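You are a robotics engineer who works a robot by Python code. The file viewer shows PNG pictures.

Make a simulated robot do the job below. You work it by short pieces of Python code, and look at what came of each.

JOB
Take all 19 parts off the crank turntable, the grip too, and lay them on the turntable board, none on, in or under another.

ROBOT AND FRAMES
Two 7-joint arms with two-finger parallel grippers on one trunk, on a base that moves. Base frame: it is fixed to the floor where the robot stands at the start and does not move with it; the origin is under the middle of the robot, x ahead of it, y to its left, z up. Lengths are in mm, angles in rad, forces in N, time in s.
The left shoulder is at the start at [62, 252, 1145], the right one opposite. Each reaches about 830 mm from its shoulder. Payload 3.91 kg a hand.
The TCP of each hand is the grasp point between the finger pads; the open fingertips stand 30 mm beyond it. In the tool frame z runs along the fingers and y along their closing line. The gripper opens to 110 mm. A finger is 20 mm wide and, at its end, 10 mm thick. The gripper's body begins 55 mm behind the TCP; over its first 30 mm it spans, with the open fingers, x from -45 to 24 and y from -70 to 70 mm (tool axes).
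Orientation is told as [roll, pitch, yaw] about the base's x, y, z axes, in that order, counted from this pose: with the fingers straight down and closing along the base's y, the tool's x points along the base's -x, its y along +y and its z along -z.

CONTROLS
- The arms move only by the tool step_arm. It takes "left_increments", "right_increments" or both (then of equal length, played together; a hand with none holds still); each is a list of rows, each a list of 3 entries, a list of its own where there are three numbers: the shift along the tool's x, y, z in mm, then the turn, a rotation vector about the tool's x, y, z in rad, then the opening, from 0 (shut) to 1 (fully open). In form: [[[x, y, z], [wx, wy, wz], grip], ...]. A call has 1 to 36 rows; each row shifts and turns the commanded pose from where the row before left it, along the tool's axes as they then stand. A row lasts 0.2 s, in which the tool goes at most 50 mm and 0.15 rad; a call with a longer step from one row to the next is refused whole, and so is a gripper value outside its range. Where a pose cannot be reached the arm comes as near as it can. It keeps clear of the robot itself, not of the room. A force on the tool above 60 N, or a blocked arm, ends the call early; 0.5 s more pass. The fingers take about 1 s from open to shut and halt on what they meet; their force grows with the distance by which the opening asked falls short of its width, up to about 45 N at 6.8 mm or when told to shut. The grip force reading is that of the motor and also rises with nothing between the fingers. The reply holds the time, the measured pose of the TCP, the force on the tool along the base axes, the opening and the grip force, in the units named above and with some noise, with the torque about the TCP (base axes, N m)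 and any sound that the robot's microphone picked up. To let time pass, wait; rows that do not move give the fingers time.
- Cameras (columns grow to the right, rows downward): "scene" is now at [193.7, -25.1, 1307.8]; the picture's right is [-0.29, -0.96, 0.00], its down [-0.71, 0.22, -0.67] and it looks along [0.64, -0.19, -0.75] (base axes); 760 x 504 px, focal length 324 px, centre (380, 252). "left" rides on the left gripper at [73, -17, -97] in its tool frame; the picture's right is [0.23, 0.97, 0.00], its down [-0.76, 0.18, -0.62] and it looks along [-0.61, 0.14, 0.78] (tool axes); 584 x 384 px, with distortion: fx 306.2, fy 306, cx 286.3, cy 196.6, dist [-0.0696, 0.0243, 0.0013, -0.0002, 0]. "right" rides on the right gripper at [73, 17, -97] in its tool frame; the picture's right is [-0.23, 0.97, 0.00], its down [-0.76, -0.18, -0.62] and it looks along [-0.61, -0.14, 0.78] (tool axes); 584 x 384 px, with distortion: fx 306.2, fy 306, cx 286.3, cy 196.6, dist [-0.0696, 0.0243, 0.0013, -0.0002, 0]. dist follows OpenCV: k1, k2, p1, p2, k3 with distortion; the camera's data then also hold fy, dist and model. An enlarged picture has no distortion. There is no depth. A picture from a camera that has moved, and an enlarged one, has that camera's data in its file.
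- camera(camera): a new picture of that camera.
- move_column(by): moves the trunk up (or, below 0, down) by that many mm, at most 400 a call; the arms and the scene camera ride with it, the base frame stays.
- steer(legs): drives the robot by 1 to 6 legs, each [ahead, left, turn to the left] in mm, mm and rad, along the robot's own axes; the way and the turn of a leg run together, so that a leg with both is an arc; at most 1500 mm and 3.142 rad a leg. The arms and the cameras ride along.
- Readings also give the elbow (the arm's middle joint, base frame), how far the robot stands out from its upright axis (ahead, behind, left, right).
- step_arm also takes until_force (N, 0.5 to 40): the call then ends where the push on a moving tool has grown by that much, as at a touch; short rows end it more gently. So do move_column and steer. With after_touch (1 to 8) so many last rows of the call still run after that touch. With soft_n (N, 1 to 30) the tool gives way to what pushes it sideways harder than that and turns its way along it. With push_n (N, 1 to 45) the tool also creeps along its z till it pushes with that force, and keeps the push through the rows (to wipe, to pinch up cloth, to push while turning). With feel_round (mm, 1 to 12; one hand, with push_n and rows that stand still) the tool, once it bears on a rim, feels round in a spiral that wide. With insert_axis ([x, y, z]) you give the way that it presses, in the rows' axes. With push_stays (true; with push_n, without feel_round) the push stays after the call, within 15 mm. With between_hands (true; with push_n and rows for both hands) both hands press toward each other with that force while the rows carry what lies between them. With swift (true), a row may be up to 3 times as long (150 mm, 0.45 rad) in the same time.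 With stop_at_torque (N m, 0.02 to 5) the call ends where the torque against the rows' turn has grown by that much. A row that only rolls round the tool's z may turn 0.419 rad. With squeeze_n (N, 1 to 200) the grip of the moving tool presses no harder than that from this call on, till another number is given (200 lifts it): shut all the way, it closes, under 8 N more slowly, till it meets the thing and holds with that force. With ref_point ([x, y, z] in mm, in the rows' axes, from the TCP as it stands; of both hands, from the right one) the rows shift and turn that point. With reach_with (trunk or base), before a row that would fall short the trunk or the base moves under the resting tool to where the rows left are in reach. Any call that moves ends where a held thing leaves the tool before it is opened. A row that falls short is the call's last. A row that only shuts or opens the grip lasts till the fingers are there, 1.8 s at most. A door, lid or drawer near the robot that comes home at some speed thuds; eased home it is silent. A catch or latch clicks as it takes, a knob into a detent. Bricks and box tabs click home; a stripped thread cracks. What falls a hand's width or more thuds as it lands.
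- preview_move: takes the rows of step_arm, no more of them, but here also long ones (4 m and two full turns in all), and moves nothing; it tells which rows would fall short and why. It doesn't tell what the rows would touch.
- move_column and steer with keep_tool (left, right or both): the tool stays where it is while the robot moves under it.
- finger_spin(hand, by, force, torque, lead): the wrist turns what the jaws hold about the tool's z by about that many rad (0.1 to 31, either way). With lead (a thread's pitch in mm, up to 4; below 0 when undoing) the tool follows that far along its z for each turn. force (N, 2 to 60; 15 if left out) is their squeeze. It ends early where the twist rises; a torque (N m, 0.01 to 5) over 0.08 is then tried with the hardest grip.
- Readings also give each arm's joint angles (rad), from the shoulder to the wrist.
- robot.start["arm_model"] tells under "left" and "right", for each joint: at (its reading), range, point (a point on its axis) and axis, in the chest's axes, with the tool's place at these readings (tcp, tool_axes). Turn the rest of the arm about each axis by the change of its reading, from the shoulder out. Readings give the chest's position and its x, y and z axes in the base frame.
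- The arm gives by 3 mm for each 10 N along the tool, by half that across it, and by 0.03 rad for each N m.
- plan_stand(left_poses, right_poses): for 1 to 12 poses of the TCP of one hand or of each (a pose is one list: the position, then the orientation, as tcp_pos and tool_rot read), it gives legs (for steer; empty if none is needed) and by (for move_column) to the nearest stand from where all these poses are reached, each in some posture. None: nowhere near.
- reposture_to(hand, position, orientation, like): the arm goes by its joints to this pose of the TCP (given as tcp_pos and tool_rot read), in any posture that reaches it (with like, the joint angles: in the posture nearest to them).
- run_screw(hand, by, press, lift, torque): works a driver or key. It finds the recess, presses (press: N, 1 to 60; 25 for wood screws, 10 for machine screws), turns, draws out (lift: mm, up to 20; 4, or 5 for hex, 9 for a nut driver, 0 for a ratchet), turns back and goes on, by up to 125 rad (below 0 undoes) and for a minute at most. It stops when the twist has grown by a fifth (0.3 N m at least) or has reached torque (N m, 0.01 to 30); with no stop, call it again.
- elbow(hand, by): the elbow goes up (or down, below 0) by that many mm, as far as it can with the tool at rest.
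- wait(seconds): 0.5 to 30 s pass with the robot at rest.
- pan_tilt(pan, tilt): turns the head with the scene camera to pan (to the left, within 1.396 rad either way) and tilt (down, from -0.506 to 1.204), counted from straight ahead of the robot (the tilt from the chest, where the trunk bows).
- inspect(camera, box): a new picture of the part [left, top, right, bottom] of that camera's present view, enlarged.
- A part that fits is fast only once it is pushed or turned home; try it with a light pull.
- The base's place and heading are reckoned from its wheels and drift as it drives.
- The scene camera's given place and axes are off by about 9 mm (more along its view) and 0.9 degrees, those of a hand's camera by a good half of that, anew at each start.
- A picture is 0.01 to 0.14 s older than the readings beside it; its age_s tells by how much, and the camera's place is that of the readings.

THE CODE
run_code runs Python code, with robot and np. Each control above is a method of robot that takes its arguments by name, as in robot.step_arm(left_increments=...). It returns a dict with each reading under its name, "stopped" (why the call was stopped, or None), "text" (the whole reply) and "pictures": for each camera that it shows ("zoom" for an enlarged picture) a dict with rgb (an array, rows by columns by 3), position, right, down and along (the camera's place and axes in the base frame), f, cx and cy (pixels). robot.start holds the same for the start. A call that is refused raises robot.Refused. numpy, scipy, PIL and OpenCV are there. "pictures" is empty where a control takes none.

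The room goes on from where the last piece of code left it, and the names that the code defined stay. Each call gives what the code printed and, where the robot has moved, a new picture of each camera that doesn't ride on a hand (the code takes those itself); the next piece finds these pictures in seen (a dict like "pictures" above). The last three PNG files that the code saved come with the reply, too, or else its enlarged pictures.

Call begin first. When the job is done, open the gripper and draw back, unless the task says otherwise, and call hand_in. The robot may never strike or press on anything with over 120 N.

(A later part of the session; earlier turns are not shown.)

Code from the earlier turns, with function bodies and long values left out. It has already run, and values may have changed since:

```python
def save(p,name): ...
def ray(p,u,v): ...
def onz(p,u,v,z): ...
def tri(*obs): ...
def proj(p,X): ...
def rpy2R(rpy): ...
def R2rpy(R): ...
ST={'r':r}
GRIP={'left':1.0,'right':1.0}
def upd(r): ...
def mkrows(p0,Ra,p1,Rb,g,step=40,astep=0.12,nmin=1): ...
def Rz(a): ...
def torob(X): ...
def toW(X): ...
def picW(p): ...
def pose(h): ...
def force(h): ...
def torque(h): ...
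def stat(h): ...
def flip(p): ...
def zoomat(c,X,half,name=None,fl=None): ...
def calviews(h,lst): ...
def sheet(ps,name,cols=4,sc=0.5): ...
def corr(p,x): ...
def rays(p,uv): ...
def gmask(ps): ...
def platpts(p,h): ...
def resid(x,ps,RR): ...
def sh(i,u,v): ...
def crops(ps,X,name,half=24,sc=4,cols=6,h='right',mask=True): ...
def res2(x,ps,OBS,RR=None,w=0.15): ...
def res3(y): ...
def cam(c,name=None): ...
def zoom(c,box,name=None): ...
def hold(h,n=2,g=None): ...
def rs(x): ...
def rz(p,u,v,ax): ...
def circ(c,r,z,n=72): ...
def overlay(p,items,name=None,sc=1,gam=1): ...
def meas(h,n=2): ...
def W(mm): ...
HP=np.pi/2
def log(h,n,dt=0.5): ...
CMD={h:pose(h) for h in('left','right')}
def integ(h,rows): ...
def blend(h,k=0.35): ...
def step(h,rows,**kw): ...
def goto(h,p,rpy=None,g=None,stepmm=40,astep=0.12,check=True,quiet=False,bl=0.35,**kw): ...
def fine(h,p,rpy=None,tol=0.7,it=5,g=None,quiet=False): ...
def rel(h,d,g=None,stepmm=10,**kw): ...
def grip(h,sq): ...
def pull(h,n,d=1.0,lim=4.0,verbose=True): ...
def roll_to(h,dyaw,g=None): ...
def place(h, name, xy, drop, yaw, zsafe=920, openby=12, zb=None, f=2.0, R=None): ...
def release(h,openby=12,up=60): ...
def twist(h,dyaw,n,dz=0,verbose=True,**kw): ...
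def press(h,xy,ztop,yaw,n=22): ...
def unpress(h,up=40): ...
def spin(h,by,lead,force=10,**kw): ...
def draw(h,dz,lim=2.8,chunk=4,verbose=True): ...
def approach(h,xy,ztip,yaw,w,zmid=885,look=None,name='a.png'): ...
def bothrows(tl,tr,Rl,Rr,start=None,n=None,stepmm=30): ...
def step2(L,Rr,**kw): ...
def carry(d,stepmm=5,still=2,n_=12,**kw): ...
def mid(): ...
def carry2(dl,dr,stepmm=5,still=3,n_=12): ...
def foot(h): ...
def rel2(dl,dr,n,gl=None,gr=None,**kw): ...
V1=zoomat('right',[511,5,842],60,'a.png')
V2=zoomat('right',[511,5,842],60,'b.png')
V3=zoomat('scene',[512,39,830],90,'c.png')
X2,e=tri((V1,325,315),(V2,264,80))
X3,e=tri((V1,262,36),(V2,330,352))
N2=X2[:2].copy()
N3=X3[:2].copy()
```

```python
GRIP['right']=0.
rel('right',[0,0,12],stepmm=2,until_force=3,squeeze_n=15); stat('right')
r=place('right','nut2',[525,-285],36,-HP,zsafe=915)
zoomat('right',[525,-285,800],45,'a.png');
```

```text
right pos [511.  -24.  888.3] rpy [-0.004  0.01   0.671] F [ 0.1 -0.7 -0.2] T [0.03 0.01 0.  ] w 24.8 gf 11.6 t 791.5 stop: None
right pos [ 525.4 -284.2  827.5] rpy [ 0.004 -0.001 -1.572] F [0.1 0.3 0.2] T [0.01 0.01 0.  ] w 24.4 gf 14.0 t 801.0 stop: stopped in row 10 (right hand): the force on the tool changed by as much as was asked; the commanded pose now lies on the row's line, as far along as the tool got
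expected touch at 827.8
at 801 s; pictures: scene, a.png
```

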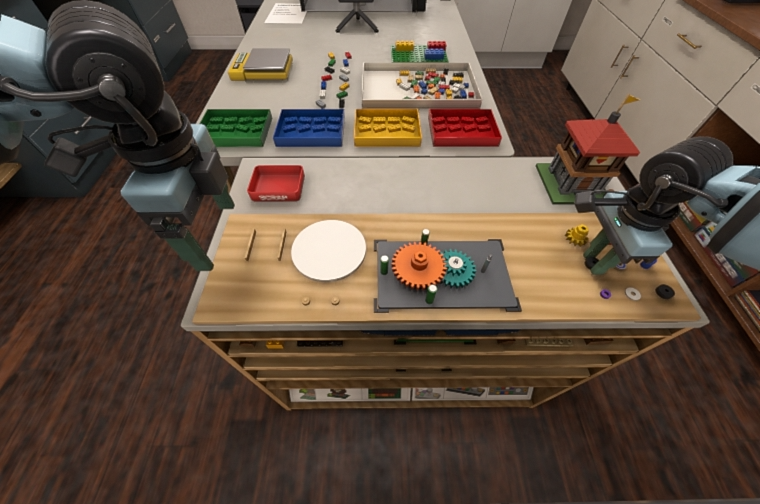

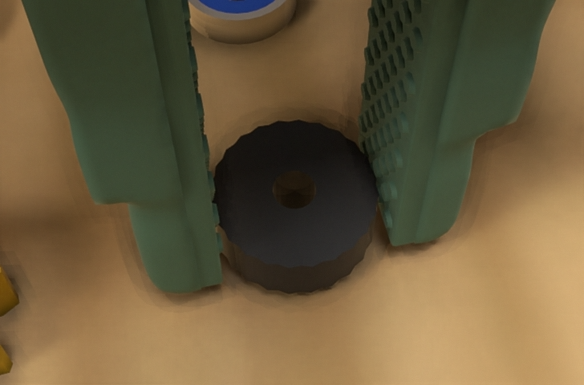

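```python
release('right',up=90)
goto('right',[470,-260,980],[0,0,-HP],quiet=True)
roll_to('left',-np.pi,g=W(30)); CMD['left']=pose('left')
goto('left',[*N2,915],[0,0,HP],quiet=True)
approach('left',N2,None,HP,30,zmid=882,look=[(12,829.5),(3,838.8)])
print(ST['r']['left_joint angles']); stat('left')
```

```text
right pos [ 525.4 -284.2  827.5] rpy [ 0.004 -0.001 -1.572] F [-0.4 -1.   0. ] T [-0.    0.03  0.  ] w 36.5 gf 0.1 t 802.5 stop: None
[2.005, -0.274, -1.805, 0.948, -1.456, 1.372, -0.358]
left pos [511.8 -22.9 884.3] rpy [-0.002  0.     1.575] F [ 0.7 -0.5  0.5] T [0.01 0.   0.04] w 29.4 gf 0.1 t 813.8 stop: None
at 814 s; pictures: scene, a.png
```

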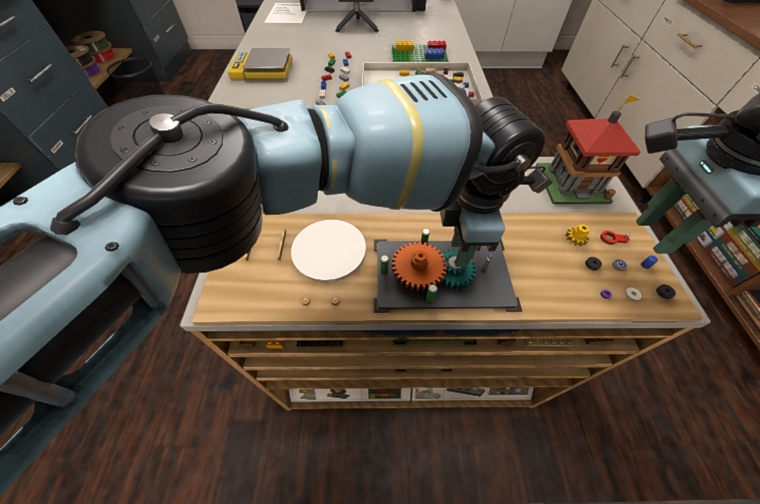

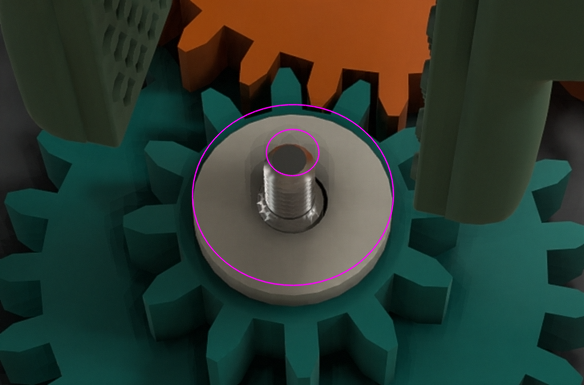

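```python
fine('left',[511.5,-23.6,861.5],[0,0,HP],tol=0.8)
r=rel('left',[0,0,-8],stepmm=0.5,until_force=2); stat('left'); zt_=pose('left')[0][2]
hold('left',3); stat('left')
zoomat('left',[511.5,-23.6,829],30,'a.png');
```

```text
left pos [510.3 -22.9 861. ] rpy [ 0.003 -0.001  1.568] F [-0.1  1.   0. ] T [-0.03 -0.01  0.  ] w 29.4 gf 0.0 t 819.2 stop: None
left pos [512.4 -22.5 858. ] rpy [ 0.003 -0.001  1.568] F [ 0.   0.5 -0.8] T [ 0.   -0.03  0.  ] w 29.4 gf 0.6 t 822.4 stop: stopped in row 13 (left hand): the force on the tool changed by as much as was asked; the commanded pose now lies on the row's line, as far along as the tool got
left pos [512.5 -22.4 857.9] rpy [ 0.003 -0.001  1.568] F [-0.9 -0.2  0. ] T [-0.01 -0.01  0.01] w 29.4 gf 0.0 t 823.0 stop: None
at 823 s; pictures: scene, a.png
```

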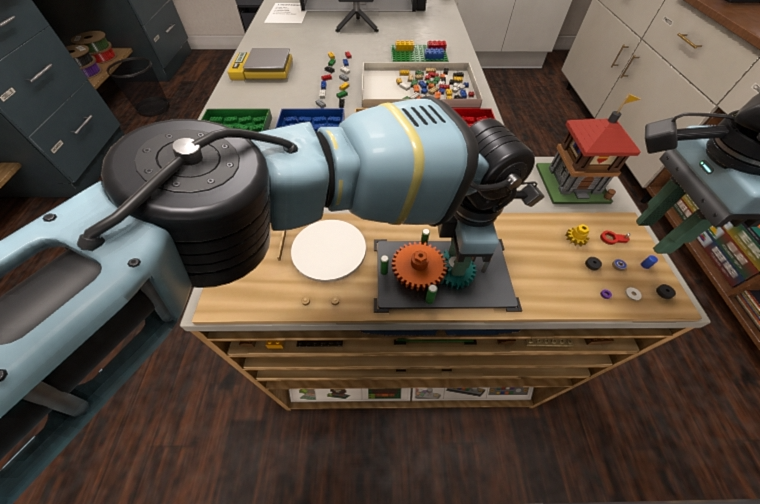

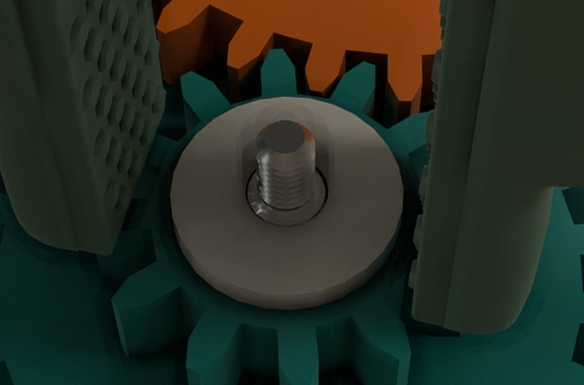

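```python
grip('left',10); zg=pose('left')[0][2]
ok=draw('left',16,chunk=3)
zoomat('left',pose('left')[0]+[0,0,-32],35,'a.png');
```

```text
left pos [512.4 -22.3 858. ] rpy [ 0.003 -0.001  1.568] F [-0.7  0.1 -0.9] T [ 0.01 -0.04  0.03] w 23.3 gf 8.8 t 824.7 stop: None
([511.1, -22.7, 860.5], [-0.2, -0.2, -0.7])
([509.9, -22.8, 863.6], [-0.2, -1.5, 0.4])
([509.3, -25.5, 865.9], [0.1, -0.1, 0.4])
([512.3, -23.0, 869.9], [-0.4, -0.0, -0.1])
([512.1, -23.7, 872.9], [0.6, 0.7, -0.1])
([508.9, -24.0, 874.7], [0.1, 0.4, 0.5])
left pos [508.9 -24.  874.7] rpy [ 0.003 -0.001  1.568] F [0.1 0.4 0.5] T [-0.01  0.01 -0.01] w 23.3 gf 9.0 t 831.3 stop: None
at 831 s; pictures: scene, a.png
```

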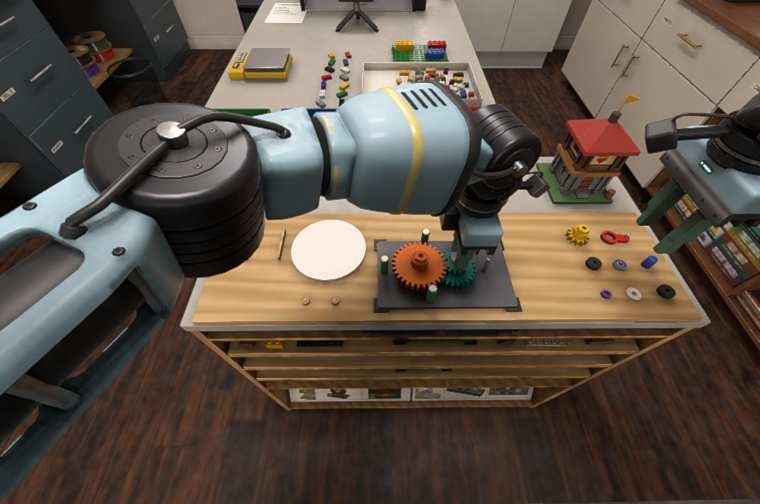

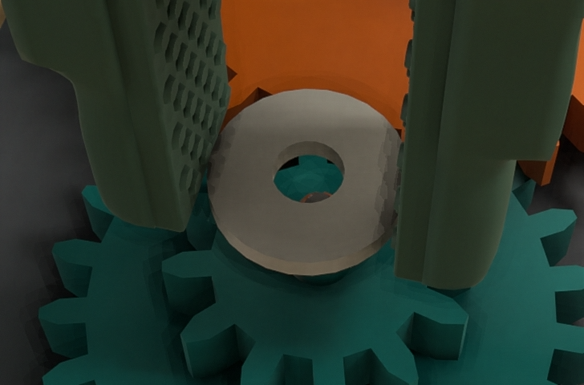

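```python
r=place('left','washer2',[457,285],31,HP,zsafe=910)
zoomat('left',[457,285,795],45,'a.png');
```

```text
left pos [456.9 284.3 821.9] rpy [0.001 0.    1.576] F [ 0.  -0.3  0.5] T [ 0.01  0.01 -0.01] w 23.3 gf 9.1 t 838.9 stop: stopped in row 12 (left hand): the force on the tool changed by as much as was asked; the commanded pose now lies on the row's line, as far along as the tool got
expected touch at 822.8
at 839 s; pictures: scene, a.png
```

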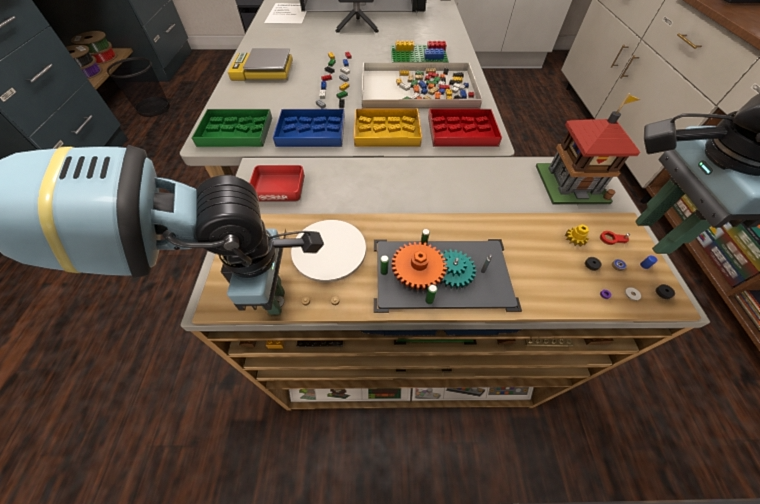

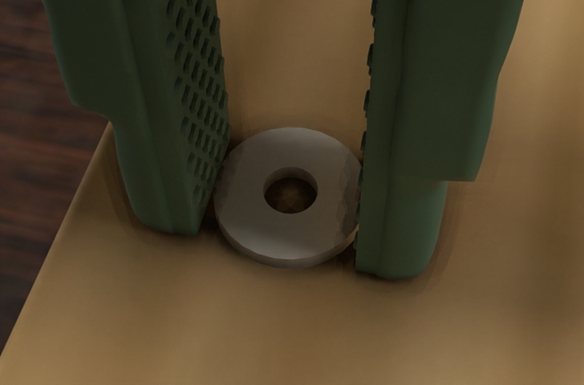

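```python
release('left',up=110)
goto('left',[400,200,950],[0,-0.3,0],g=1,quiet=True)
goto('left',[365,125,865],[0,-0.7,-0.5],quiet=True)
approach('right',N3,None,-HP,44,zmid=890,look=[(15,844.5),(4,849.4)])
stat('right')
```

```text
left pos [456.9 284.3 821.9] rpy [0.001 0.    1.576] F [-0.3  1.1 -0.6] T [-0.02  0.    0.  ] w 35.2 gf 0.1 t 840.8 stop: None
right pos [511.9  40.5 888.3] rpy [-0.002 -0.001 -1.57 ] F [0.4 0.1 0.4] T [0.01 0.01 0.03] w 43.4 gf 0.1 t 853.8 stop: None
at 854 s; pictures: scene, a.png
```

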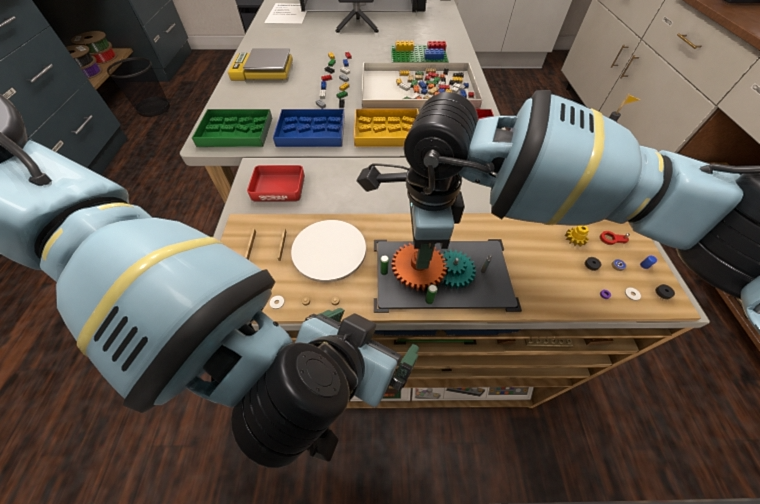

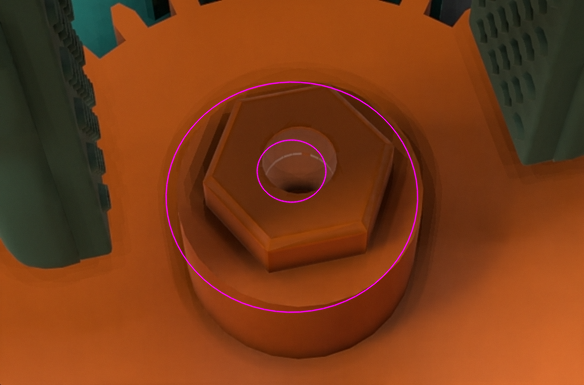

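```python
N3=onz(CL,300,160,849.4)[:2]; print(N3)
goto('right',[*N3,864],[0,0,-HP],stepmm=5,quiet=True,until_force=4)
fine('right',[*N3,860],[0,0,-HP],tol=0.6)
grip('right',20); zg=pose('right')[0][2]
ok=draw('right',12,chunk=3,lim=3.2)
O=zoomat('left',[511,40,825],70,'a.png')
```

```text
[510.369  39.603]
right pos [510.7  39.4 860.6] rpy [-0.002 -0.001 -1.57 ] F [-0.6  0.3 -0.2] T [0.02 0.03 0.  ] w 43.4 gf 0.0 t 856.4 stop: None
right pos [511.1  39.3 860.5] rpy [ 0.004  0.004 -1.569] F [2.8 0.5 0.7] T [-0.04 -0.08  0.  ] w 29.4 gf 16.3 t 858.3 stop: None
([511.4, 38.7, 863.5], [0.3, 0.5, -1.1])
([512.0, 38.5, 866.6], [1.0, 0.1, -0.6])
([512.8, 38.8, 869.5], [0.7, 0.6, 0.2])
([511.6, 39.0, 872.5], [0.3, 0.5, -0.9])
right pos [511.6  39.  872.5] rpy [ 0.     0.004 -1.569] F [ 0.3  0.5 -0.9] T [-0.02 -0.02  0.  ] w 29.4 gf 16.2 t 862.7 stop: None
at 863 s; pictures: scene, a.png
```

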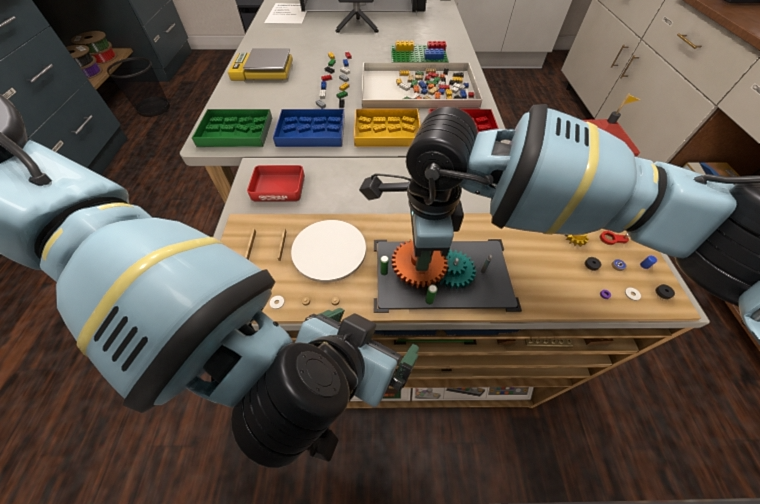

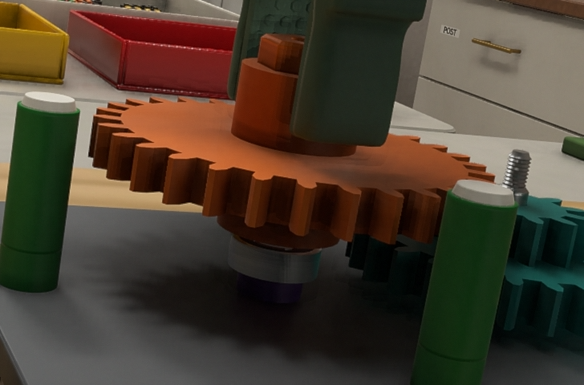

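```python
ok=draw('right',38,verbose=False,lim=3.2)
O=zoomat('left',[511,40,830],70,'a.png')
if ok:
    r=place('right','orange',[495,-205],55.5,-HP,zsafe=930)
    zoomat('right',[495,-205,805],85,'b.png')
```

```text
right pos [510.1  39.9 910.7] rpy [ 0.     0.004 -1.569] F [ 0.1  0.6 -1.6] T [ 0.01 -0.02 -0.02] w 29.4 gf 16.5 t 873.7 stop: None
right pos [ 494.2 -204.1  848.2] rpy [ 0.001  0.001 -1.57 ] F [-0.2  0.8  0.3] T [ 0.01  0.01 -0.04] w 29.4 gf 16.6 t 881.9 stop: stopped in row 11 (right hand): the force on the tool changed by as much as was asked; the commanded pose now lies on the row's line, as far along as the tool got
expected touch at 847.3
at 882 s; pictures: scene, a.png, b.png
```

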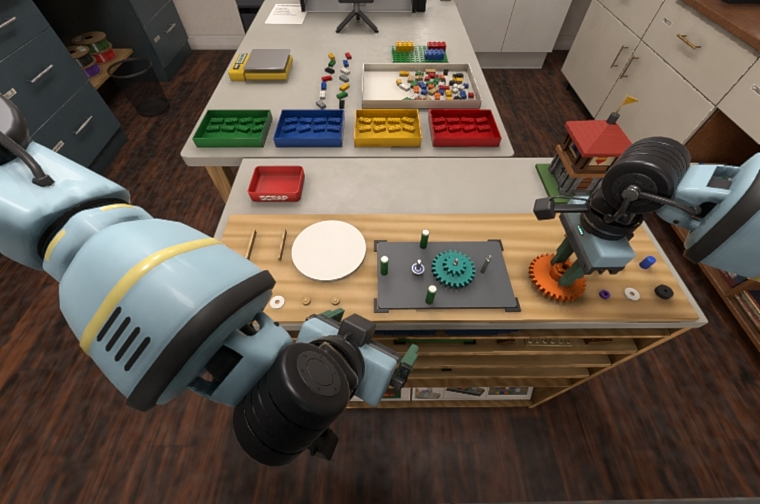

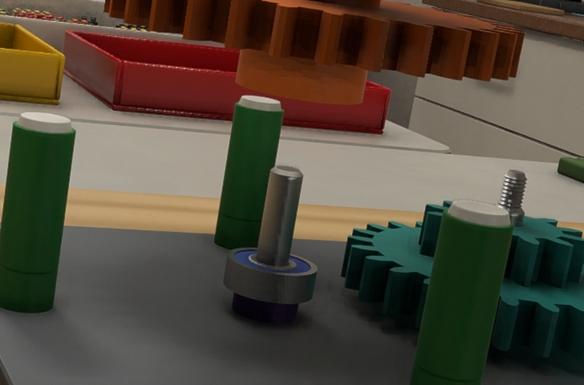

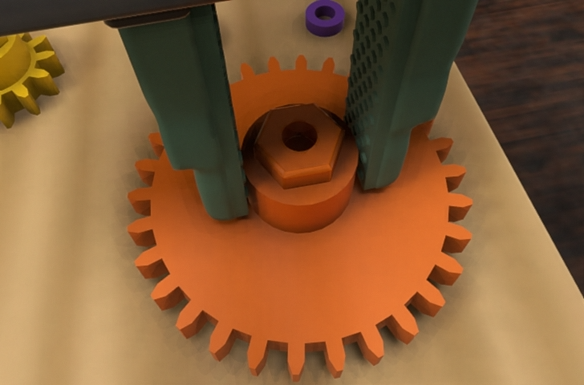

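```python
release('right',up=80)
approach('right',N2,None,-HP,54,zmid=885,look=[(20,826.5),(3,838.8)])
```

```text
right pos [ 494.2 -204.1  848.2] rpy [ 0.001  0.001 -1.57 ] F [ 0.7 -0.5  0.2] T [-0.03 -0.    0.02] w 41.7 gf 0.1 t 884.0 stop: None
at 890 s; pictures: scene, a.png
```

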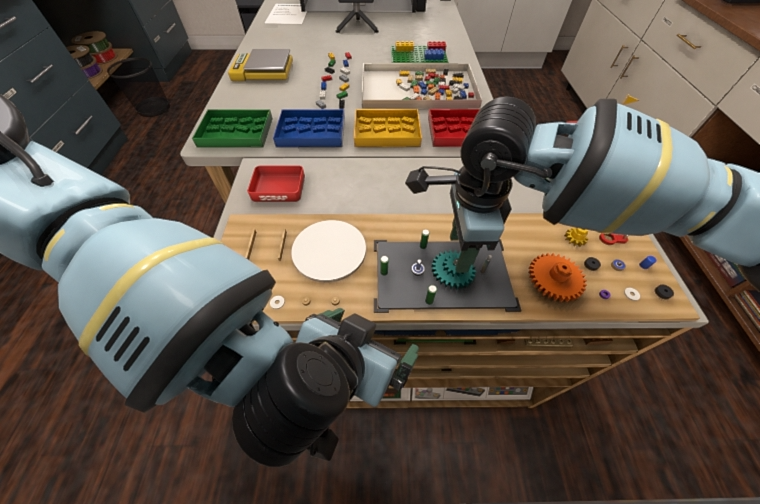

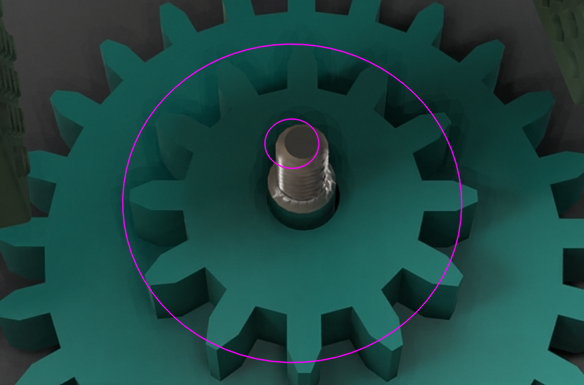

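```python
a=onz(CL,130,195,826.5);b=onz(CL,477,196,826.5); N2=((a+b)/2)[:2]; ang=np.arctan2(*(a-b)[[1,0]]); print(N2,ang,np.linalg.norm(a-b),onz(CL,302,142,838.8))
k=np.pi/6; dy=((ang+k/2)+k/2)%k-k/2; print(dy)
yawT=-HP+dy
goto('right',[*N2,853],[0,0,yawT],stepmm=5,quiet=True,until_force=4)
fine('right',[*N2,848],[0,0,yawT],tol=0.6)
grip('right',18); zg=pose('right')[0][2]
ok=draw('right',12,chunk=3,lim=3.0)
O=zoomat('left',[511,-20,825],60,'a.png')
```

```text
[510.237 -21.922] -0.21999470814267505 40.96374865398132 [510.281 -22.682 838.8  ]
0.04180467965647433
right pos [510.1 -21.4 847.9] rpy [ 0.006  0.001 -1.529] F [0.3 1.  0. ] T [-0.02 -0.01 -0.01] w 53.6 gf 0.0 t 896.8 stop: None
right pos [510.4 -20.9 847.4] rpy [ 0.002  0.001 -1.531] F [2.9 0.1 0.3] T [-0.02 -0.07 -0.02] w 39.3 gf 17.0 t 898.7 stop: None
([510.7, -22.1, 850.3], [0.2, 0.2, -0.7])
([510.6, -21.6, 853.3], [-0.4, 0.1, -0.7])
([510.1, -21.4, 856.3], [2.9, -1.1, -0.8])
([511.1, -21.4, 859.5], [-0.7, 0.1, 0.4])
right pos [511.1 -21.4 859.5] rpy [-0.002  0.001 -1.53 ] F [-0.7  0.1  0.4] T [ 0.    0.   -0.04] w 39.3 gf 16.6 t 903.1 stop: None
at 903 s; pictures: scene, a.png
```

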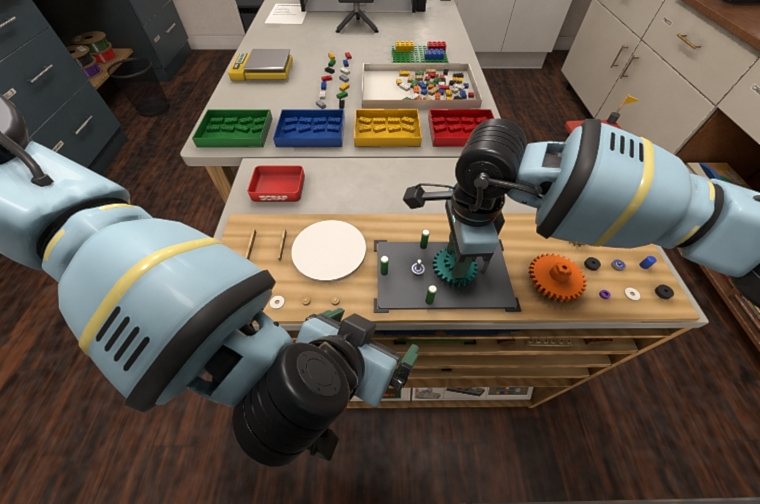

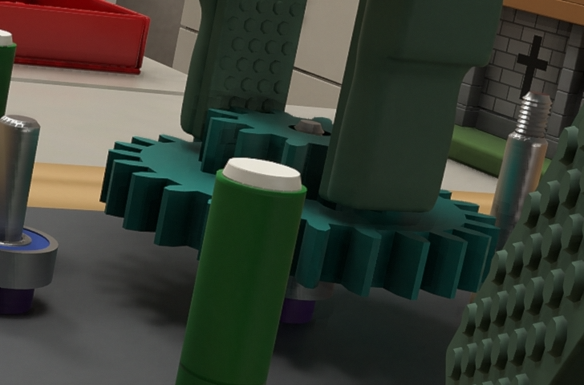

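```python
ok=draw('right',28,verbose=False,lim=3.0)
if ok:
    r=place('right','teal',[602,-198],43,yawT,zsafe=925)
    zoomat('right',[590,-198,805],85,'b.png')
```

```text
right pos [511.9 -23.  888.5] rpy [ 0.     0.001 -1.53 ] F [-0.4  0.1 -0.8] T [-0.01  0.01 -0.02] w 39.3 gf 16.4 t 910.8 stop: None
right pos [ 601.1 -196.4  834.8] rpy [-0.002  0.001 -1.53 ] F [-0.7 -0.4  0. ] T [-0.02  0.02 -0.02] w 39.3 gf 16.7 t 917.8 stop: stopped in row 12 (right hand): the force on the tool changed by as much as was asked; the commanded pose now lies on the row's line, as far along as the tool got
expected touch at 834.8
at 918 s; pictures: scene, b.png
```

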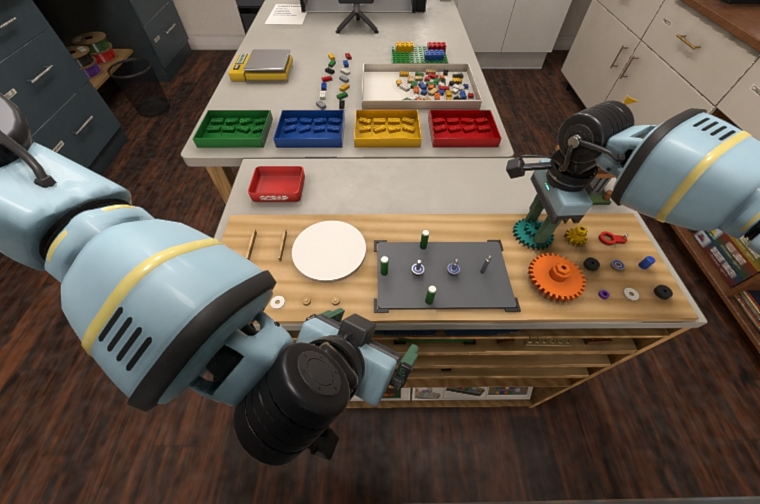

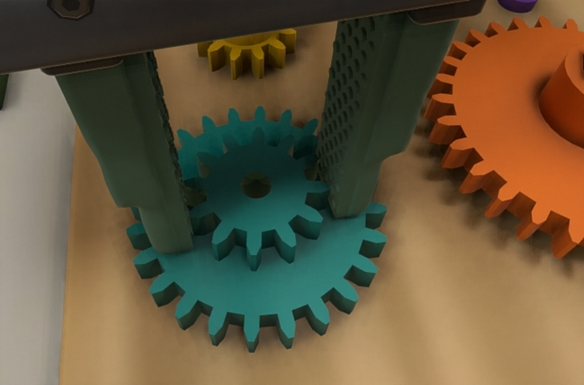

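```python
release('right',up=110)
goto('right',[470,-200,980],[0,0,-HP],quiet=True)
goto('left',[400,200,950],[0,-0.3,0],quiet=True)
goto('left',[470,250,960],[0,0,HP],g=W(34),quiet=True)
r=upd(robot.steer(legs=[[0,-90,0]])); print(r['stopped'],r['robot x, y, heading'])
for h in('left','right'): CMD[h]=pose(h); stat(h)
approach('left',N2,None,HP,34,zmid=885,look=[(11,812),(3,838.8)])
```

```text
right pos [ 601.  -196.5  834.7] rpy [-0.002 -0.001 -1.524] F [-0.5  0.4 -0.7] T [-0.02 -0.01 -0.01] w 51.4 gf 0.0 t 919.8 stop: None
None [213.4, 154.7, -0.35]
left pos [470.5 160.2 960.3] rpy [ 0.003 -0.006  1.575] F [-0.5  0.   0.1] T [-0.    0.01 -0.03] w 34.9 gf 0.0 t 930.7 stop: None
right pos [ 471.3 -289.7  981.2] rpy [ 0.002 -0.006 -1.565] F [-0.4  0.1  0.5] T [ 0.02  0.02 -0.03] w 51.4 gf 0.1 t 930.7 stop: None
at 937 s; pictures: scene, a.png
```

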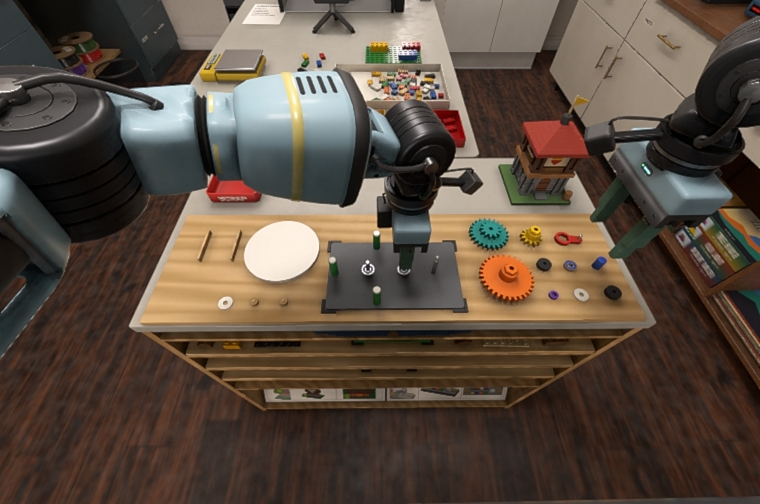

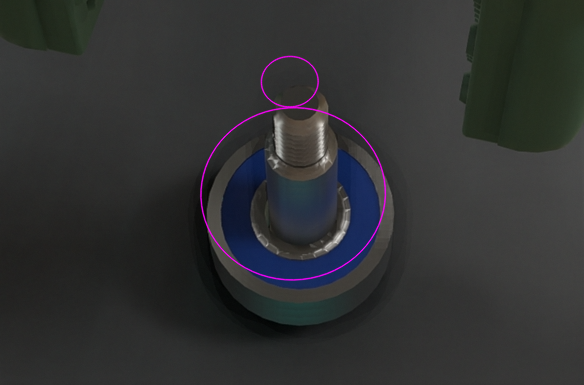

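```python
a=onz(CL,301,213,812);b=onz(CL,299,102,838.8);print(a,b)
N2=(a[:2]+b[:2])/2+[0,0.5]
def take(h,xy,ztip,yaw,sq,lift):
    r=goto(h,[*xy,ztip+30+4],[0,0,yaw],stepmm=5,quiet=True,until_force=4)
    if r['stopped']: raise RuntimeError('touched')
    fine(h,[*xy,ztip+30],[0,0,yaw],tol=0.7)
    grip(h,sq); zg=pose(h)[0][2]
    ok=draw(h,6,chunk=2,verbose=False) and draw(h,lift-6,verbose=False)
    return ok,zg
fine('left',[*N2,880],[0,0,HP],tol=1,it=2,quiet=True)
ok,zg=take('left',N2,807.3,HP,12,42)
zoomat('scene',[*N2,830],70,'a.png')
if ok and ST['r']['left_gripper_width']>19:
    r=place('left','bearing2',[457,335],zg-805,HP,zsafe=905)
    zoomat('left',[457,335,795],45,'b.png')
```

```text
[511.887 -24.515 812.   ] [511.825 -24.103 838.8  ]
left pos [512.3 -23.9 836.5] rpy [-0.001  0.005  1.57 ] F [ 0.8 -1.5  1.2] T [0.01 0.   0.  ] w 34.5 gf 0.0 t 946.1 stop: None
left pos [512.3 -23.9 836.5] rpy [-0.001  0.005  1.57 ] F [-0.9 -0.  -0.5] T [-0.03 -0.01  0.02] w 21.7 gf 7.0 t 948.2 stop: None
left pos [511.9 -24.6 842.5] rpy [-0.001  0.005  1.57 ] F [ 0.8 -0.  -0.7] T [ 0.01  0.01 -0.03] w 21.7 gf 8.1 t 951.5 stop: None
left pos [511.7 -23.9 878.6] rpy [0.    0.007 1.57 ] F [ 0.6 -0.3 -0.5] T [ 0.01 -0.03  0.01] w 21.7 gf 7.1 t 961.4 stop: None
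left pos [455.8 335.2 823.2] rpy [ 0.    -0.002  1.571] F [-0.2  0.2  0.7] T [-0.    0.01  0.02] w 21.7 gf 7.6 t 969.3 stop: stopped in row 11 (left hand): the force on the tool changed by as much as was asked; the commanded pose now lies on the row's line, as far along as the tool got
expected touch at 823.3
at 969 s; pictures: scene, a.png, b.png
```

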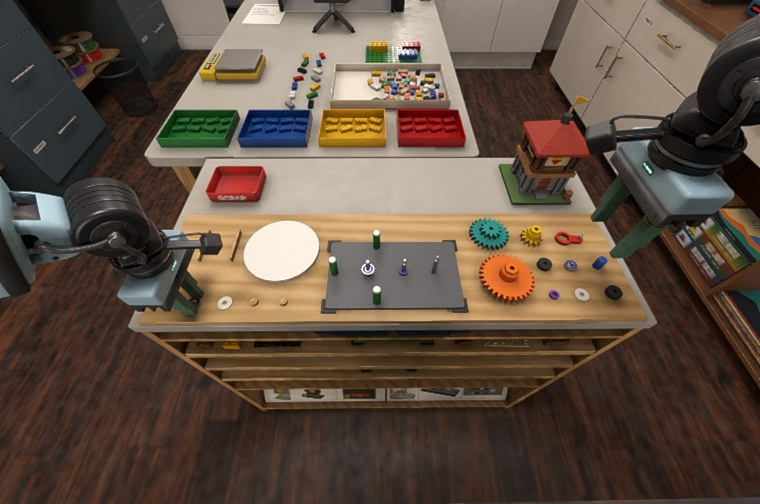

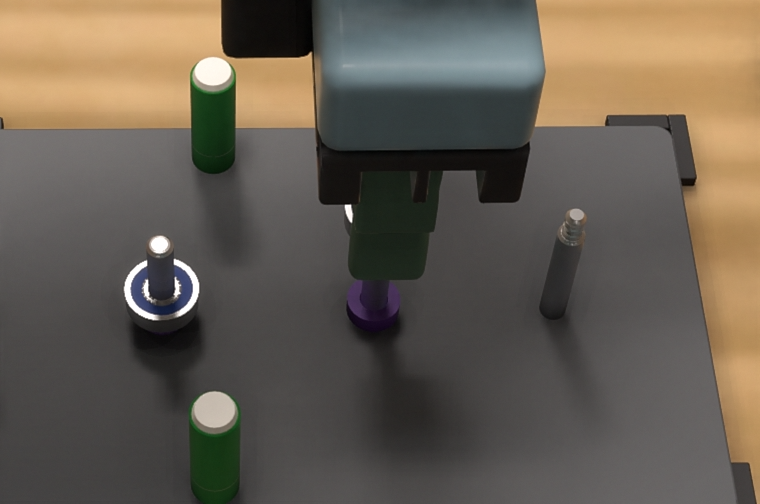

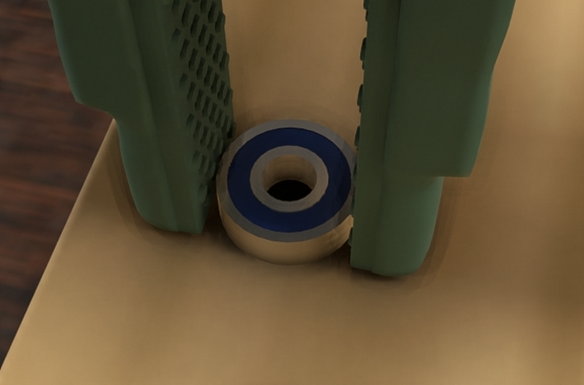

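```python
release('left',up=85)
approach('left',N2,None,HP,28,zmid=880,look=[(8,805),(3,838.8)],name='c.png')
ok,zg=take('left',N2,801.2,HP,12,47)
zoomat('scene',[*N2,830],70,'a.png')
if ok and ST['r']['left_gripper_width']>13:
    r=place('left','spacer2',[508,298],zg-800,HP,zsafe=905)
    zoomat('left',[508,298,795],45,'b.png')
```

```text
left pos [455.7 335.2 823.2] rpy [ 0.002 -0.002  1.571] F [ 0.6  0.6 -0.3] T [-0.01  0.01  0.  ] w 33.6 gf 0.0 t 970.9 stop: None
left pos [511.9 -23.4 832. ] rpy [0.    0.    1.569] F [ 0.5 -0.1 -0.6] T [ 0.03 -0.03 -0.03] w 28.2 gf 0.1 t 985.0 stop: None
left pos [511.6 -23.4 832. ] rpy [0.    0.    1.569] F [-0.8 -0.2 -0.4] T [0.02 0.02 0.03] w 15.5 gf 9.9 t 987.1 stop: None
left pos [513.6 -24.3 838.2] rpy [0.    0.    1.569] F [ 0.4 -0.1  0.7] T [0.05 0.01 0.  ] w 15.5 gf 9.6 t 990.4 stop: None
left pos [511.4 -23.8 879.9] rpy [0.    0.    1.569] F [ 0.6  0.2 -0.1] T [ 0.02 -0.02  0.  ] w 15.5 gf 9.5 t 1002.5 stop: None
left pos [508.5 295.7 823.5] rpy [0.    0.001 1.569] F [-0.1  0.7  0.8] T [-0.02  0.    0.01] w 15.5 gf 10.0 t 1010.3 stop: stopped in row 11 (left hand): the force on the tool changed by as much as was asked; the commanded pose now lies on the row's line, as far along as the tool got
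expected touch at 823.8
at 1010 s; pictures: scene, c.png, a.png, b.png
```

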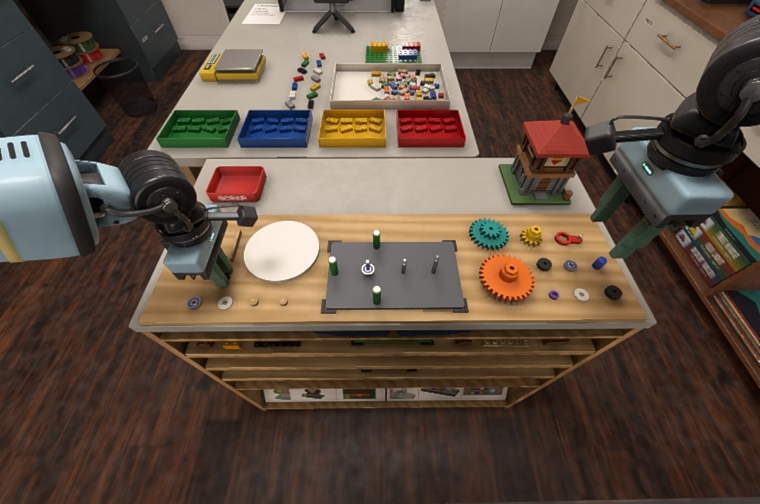

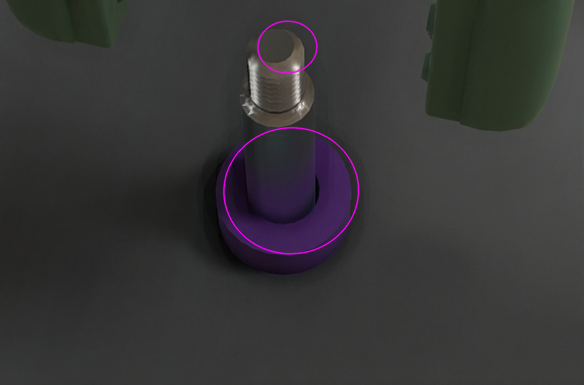

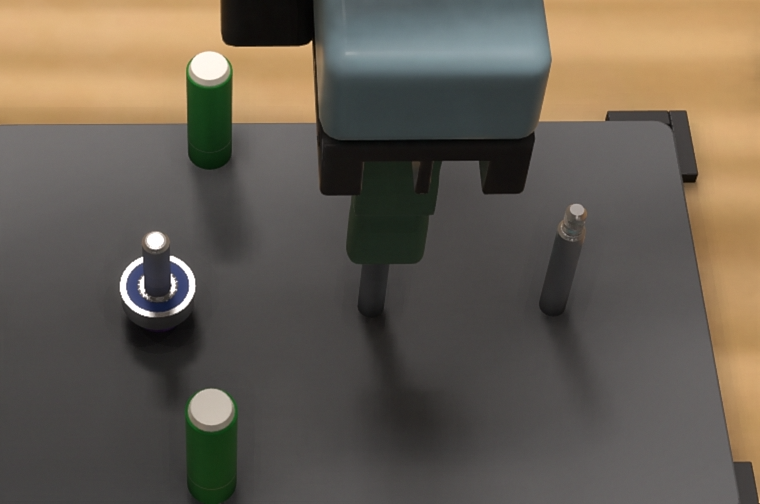

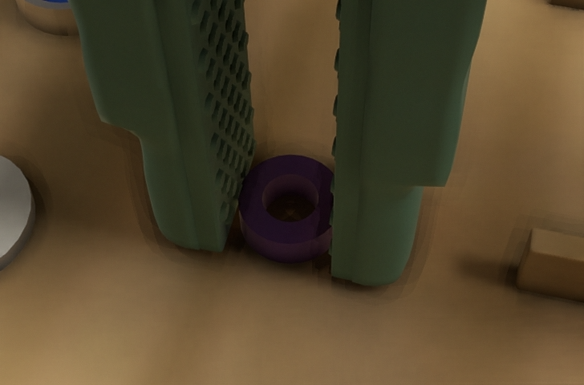

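```python
release('left',openby=10,up=85)
N3=np.array([511.3,39.5])
approach('left',N3,None,HP,34,zmid=883,look=[(11,812),(4,834)],name='a.png')
```

```text
left pos [508.4 295.7 823.5] rpy [0.    0.001 1.569] F [0.5 0.2 0.4] T [-0.01 -0.04  0.  ] w 25.5 gf 0.0 t 1011.8 stop: None
at 1018 s; pictures: scene, a.png
```

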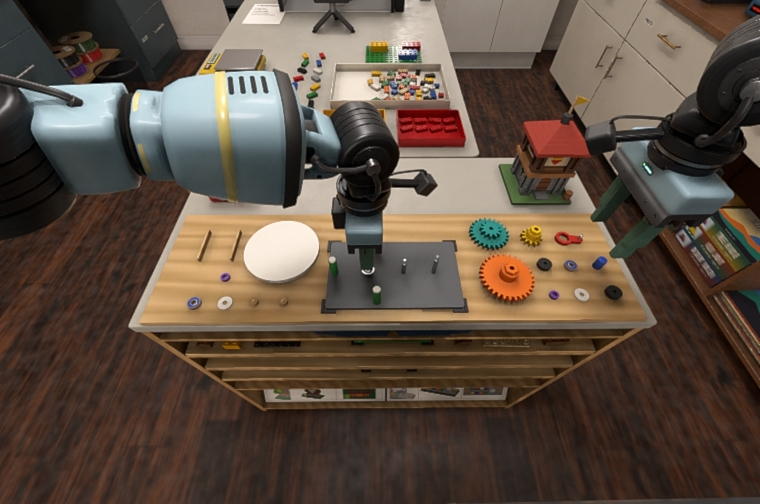

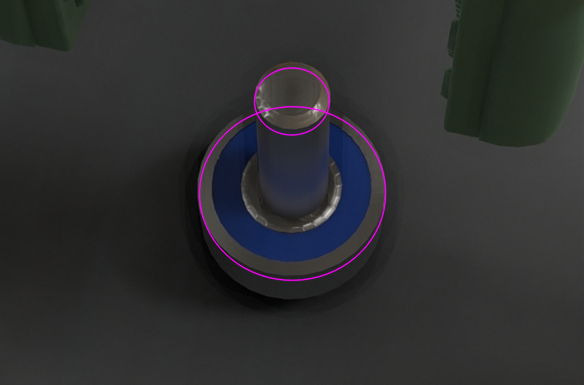

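```python
N3=np.array([511.2,40.3])
ok,zg=take('left',N3,807.0,HP,12,42)
if ok and ST['r']['left_gripper_width']>19:
    r=place('left','bearing3',[457,380],zg-805,HP,zsafe=905)
    zoomat('left',[457,380,795],55,'b.png')
```

```text
left pos [511.2  39.7 836.5] rpy [0.    0.001 1.569] F [ 0.1 -0.6  0.2] T [-0.01 -0.03 -0.01] w 34.6 gf 0.0 t 1021.6 stop: None
left pos [511.6  39.8 836.6] rpy [-0.002  0.001  1.578] F [0.7 0.2 0.5] T [-0.02 -0.04 -0.01] w 21.3 gf 8.5 t 1023.7 stop: None
left pos [511.8  40.  842.6] rpy [-0.002  0.001  1.578] F [ 0.4 -0.7 -0.2] T [0. 0. 0.] w 21.3 gf 8.6 t 1027.0 stop: None
left pos [511.3  40.  882.8] rpy [-0.002  0.001  1.578] F [ 0.2 -0.8 -0.3] T [ 0.   -0.01  0.  ] w 21.3 gf 8.2 t 1038.0 stop: None
left pos [455.8 380.9 823. ] rpy [0.    0.001 1.568] F [-0.5  0.   0. ] T [0.   0.02 0.01] w 21.3 gf 8.0 t 1046.0 stop: stopped in row 13 (left hand): the force on the tool changed by as much as was asked; the commanded pose now lies on the row's line, as far along as the tool got
expected touch at 823.4
at 1046 s; pictures: scene, b.png
```

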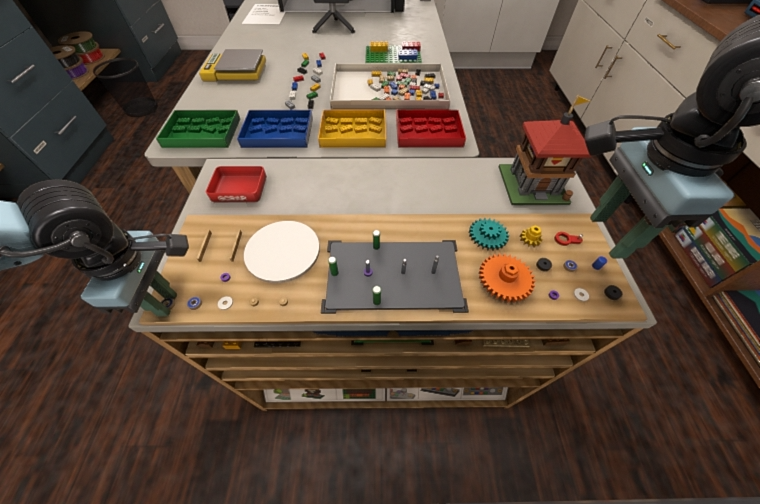

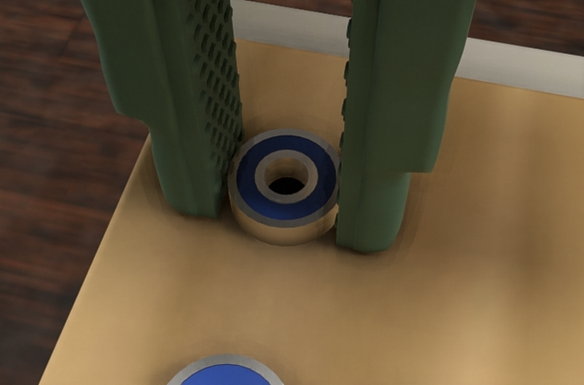

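```python
release('left',up=85)
approach('left',N3,None,HP,28,zmid=880,look=[(8,805),(4,835)],name='c.png')
ok,zg=take('left',N3,801.2,HP,12,45)
if ok and ST['r']['left_gripper_width']>13:
    r=place('left','spacer3',[508,380],zg-800,HP,zsafe=905)
    zoomat('left',[508,380,795],45,'b.png')
```

```text
left pos [455.8 380.9 823. ] rpy [0.    0.001 1.568] F [0.3 0.4 0.1] T [ 0.04 -0.01  0.  ] w 33.5 gf 0.1 t 1047.5 stop: None
left pos [511.1  40.4 831.8] rpy [-0.002 -0.002  1.569] F [ 0.7  0.5 -0.3] T [-0.02 -0.01  0.01] w 28.5 gf 0.1 t 1062.1 stop: None
left pos [510.7  40.4 830.8] rpy [-0.002 -0.002  1.571] F [ 0.6  0.5 -0.2] T [ 0.01  0.   -0.02] w 15.4 gf 8.5 t 1064.2 stop: None
left pos [511.9  41.  837.8] rpy [-0.002 -0.002  1.571] F [-0.2  0.  -0.6] T [-0.01 -0.01  0.02] w 15.4 gf 8.1 t 1067.5 stop: None
left pos [511.3  39.9 876.9] rpy [-0.002 -0.002  1.571] F [ 0.8 -0.4 -0.2] T [ 0.02 -0.    0.  ] w 15.4 gf 8.1 t 1078.5 stop: None
left pos [507.5 378.5 823.8] rpy [0.    0.004 1.571] F [ 0.6  0.  -0.1] T [ 0.   -0.03 -0.01] w 15.4 gf 8.4 t 1085.6 stop: stopped in row 9 (left hand): the force on the tool changed by as much as was asked; the commanded pose now lies on the row's line, as far along as the tool got
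expected touch at 822.6
at 1086 s; pictures: scene, c.png, b.png
```

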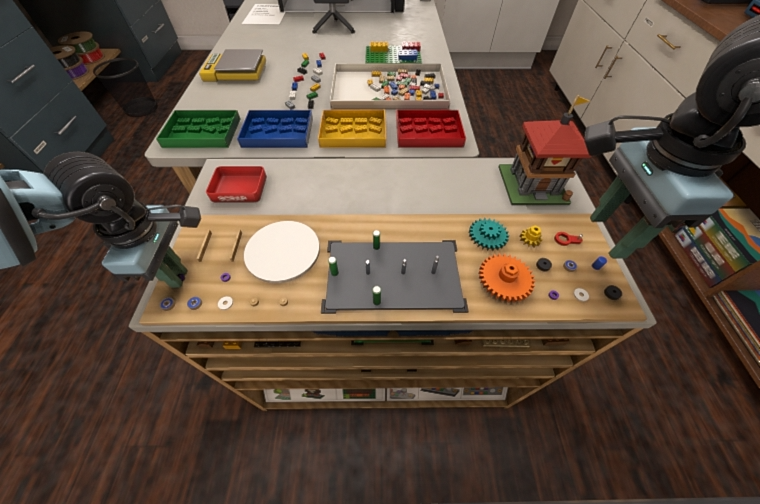

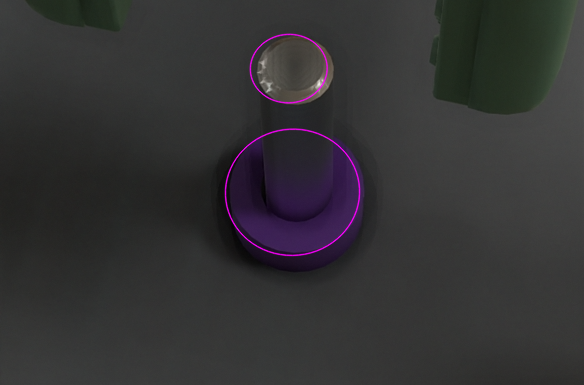

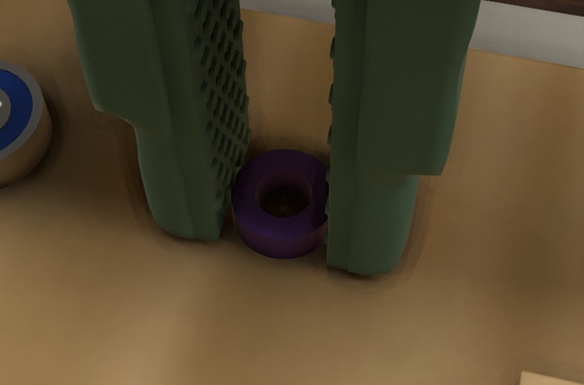

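```python
release('left',openby=10,up=110)
goto('left',[490,230,940],[0,0,HP],g=W(30),quiet=True)
roll_to('left',np.pi); 
goto('right',[490,-150,960],[0,0,-HP],g=W(60),quiet=True)
roll_to('right',-np.pi)
goto('right',[511,-30,900],[0,0,HP],quiet=True)
goto('right',[511,-30,845],[0,0,HP],stepmm=8,until_force=5,quiet=True)
press('right',[511,-30],800,HP,n=30)
P1=np.array([511.3,101.])
approach('left',P1,None,-HP,30,zmid=885,look=[(7,841),(7,800)])
print(ST['r']['left_joint angles'],ST['r']['right_joint angles'])
```

```text
left pos [507.5 378.5 823.8] rpy [0.    0.004 1.571] F [-0.2 -0.5 -0.7] T [-0.01 -0.04  0.02] w 25.4 gf 0.1 t 1087.1 stop: None
right pos [511.  -31.1 830. ] rpy [0.001 0.    1.574] F [-0.1  0.1  0. ] T [-0.05  0.06 -0.03] w 60.5 gf 0.3 t 1104.0 stop: stopped in row 8 (right hand): the force on the tool changed by as much as was asked; the commanded pose now lies on the row's line, as far along as the tool got
right pos [511.2 -31.  830. ] rpy [0.001 0.    1.574] F [-4.4 -4.8 29.5] T [-0.16  0.27  0.03] w 60.5 gf 0.2 t 1105.8 stop: None
[2.056, 0.374, -1.831, 1.613, -1.553, 1.325, 2.801] [1.628, 0.316, -1.405, 1.52, -1.944, 1.587, 2.742]
at 1111 s; pictures: scene, a.png
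```

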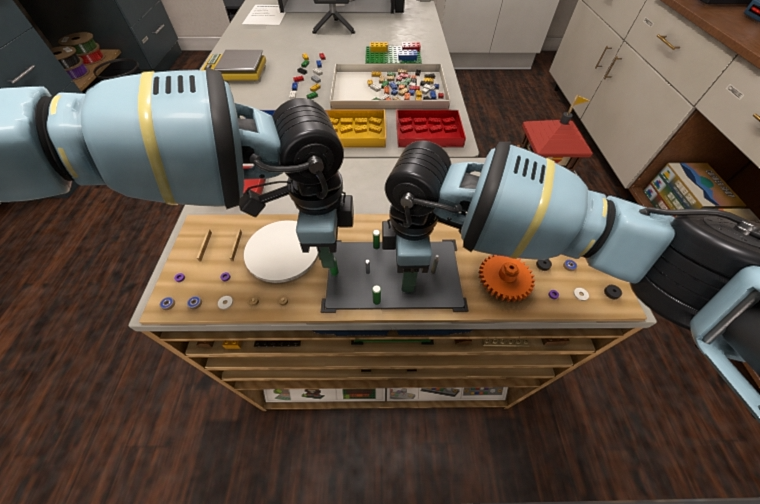

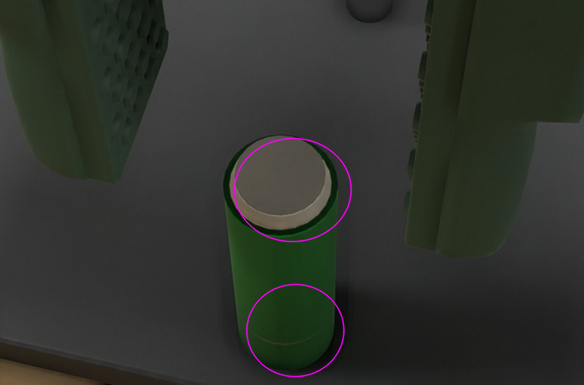

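```python
P1=onz(CL,281,185,841)[:2]; print(P1,onz(CL,280,176,843.5))
goto('left',[*P1,856],[0,0,-HP],stepmm=5,quiet=True,until_force=4)
fine('left',[*P1,850],[0,0,-HP],tol=0.7)
grip('left',35); zg=pose('left')[0][2]
print(pull('left',10,lim=10)); stat('right')
zoomat('left',[*P1,815],40,'a.png');
```

```text
[512.737 100.894] [512.767 101.105 843.5  ]
left pos [512.7 101.5 849.6] rpy [ 0.001 -0.002 -1.571] F [ 0.3 -0.1  0.6] T [ 0.01 -0.01 -0.01] w 30.3 gf 0.1 t 1114.5 stop: None
left pos [511.  101.2 850.9] rpy [-0.001 -0.002 -1.571] F [-2.3 -0.5  0. ] T [-0.    0.01  0.02] w 12.8 gf 31.4 t 1116.4 stop: None
[511.  101.2 850.9] [-2.4  0.4  0. ] [ 0.    0.   -0.05] 12.8  
[511.  101.2 850.9] [-2.2  1.  -0.1] [ 0.01  0.1  -0.01] 12.8  
[512.5 102.5 854. ] [-1.5  0.8  0.9] [-0.01  0.05  0.  ] 12.8  
[512.6 102.5 853.8] [-0.7  0.3  0.8] [ 0.02  0.08 -0.01] 12.8  
[512.  101.5 854.4] [-1.1  0.4 -1.3] [0.01 0.05 0.  ] 12.8  
[512.6 102.1 855.7] [-1.   0.5  0.2] [ 0.03  0.07 -0.02] 12.8  
[513.3 102.7 857. ] [-0.   1.3  0.3] [ 0.04  0.   -0.01] 12.8  
[512.8 102.  857.3] [ 0.  -0.9 -0.2] [-0.01 -0.01 -0.01] 12.8  
[512.9 101.8 857.2] [ 0.3 -0.4 -0.6] [0.04 0.   0.02] 12.8  
[512.4 102.3 860.1] [ 0.3 -0.2  0.8] [-0.02 -0.02  0.02] 12.8  
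True
right pos [511.5 -30.9 830. ] rpy [0.001 0.    1.574] F [-4.6 -3.8 31. ] T [-0.2   0.29  0.  ] w 60.5 gf 0.4 t 1125.4 stop: None
at 1125 s; pictures: scene, a.png
```

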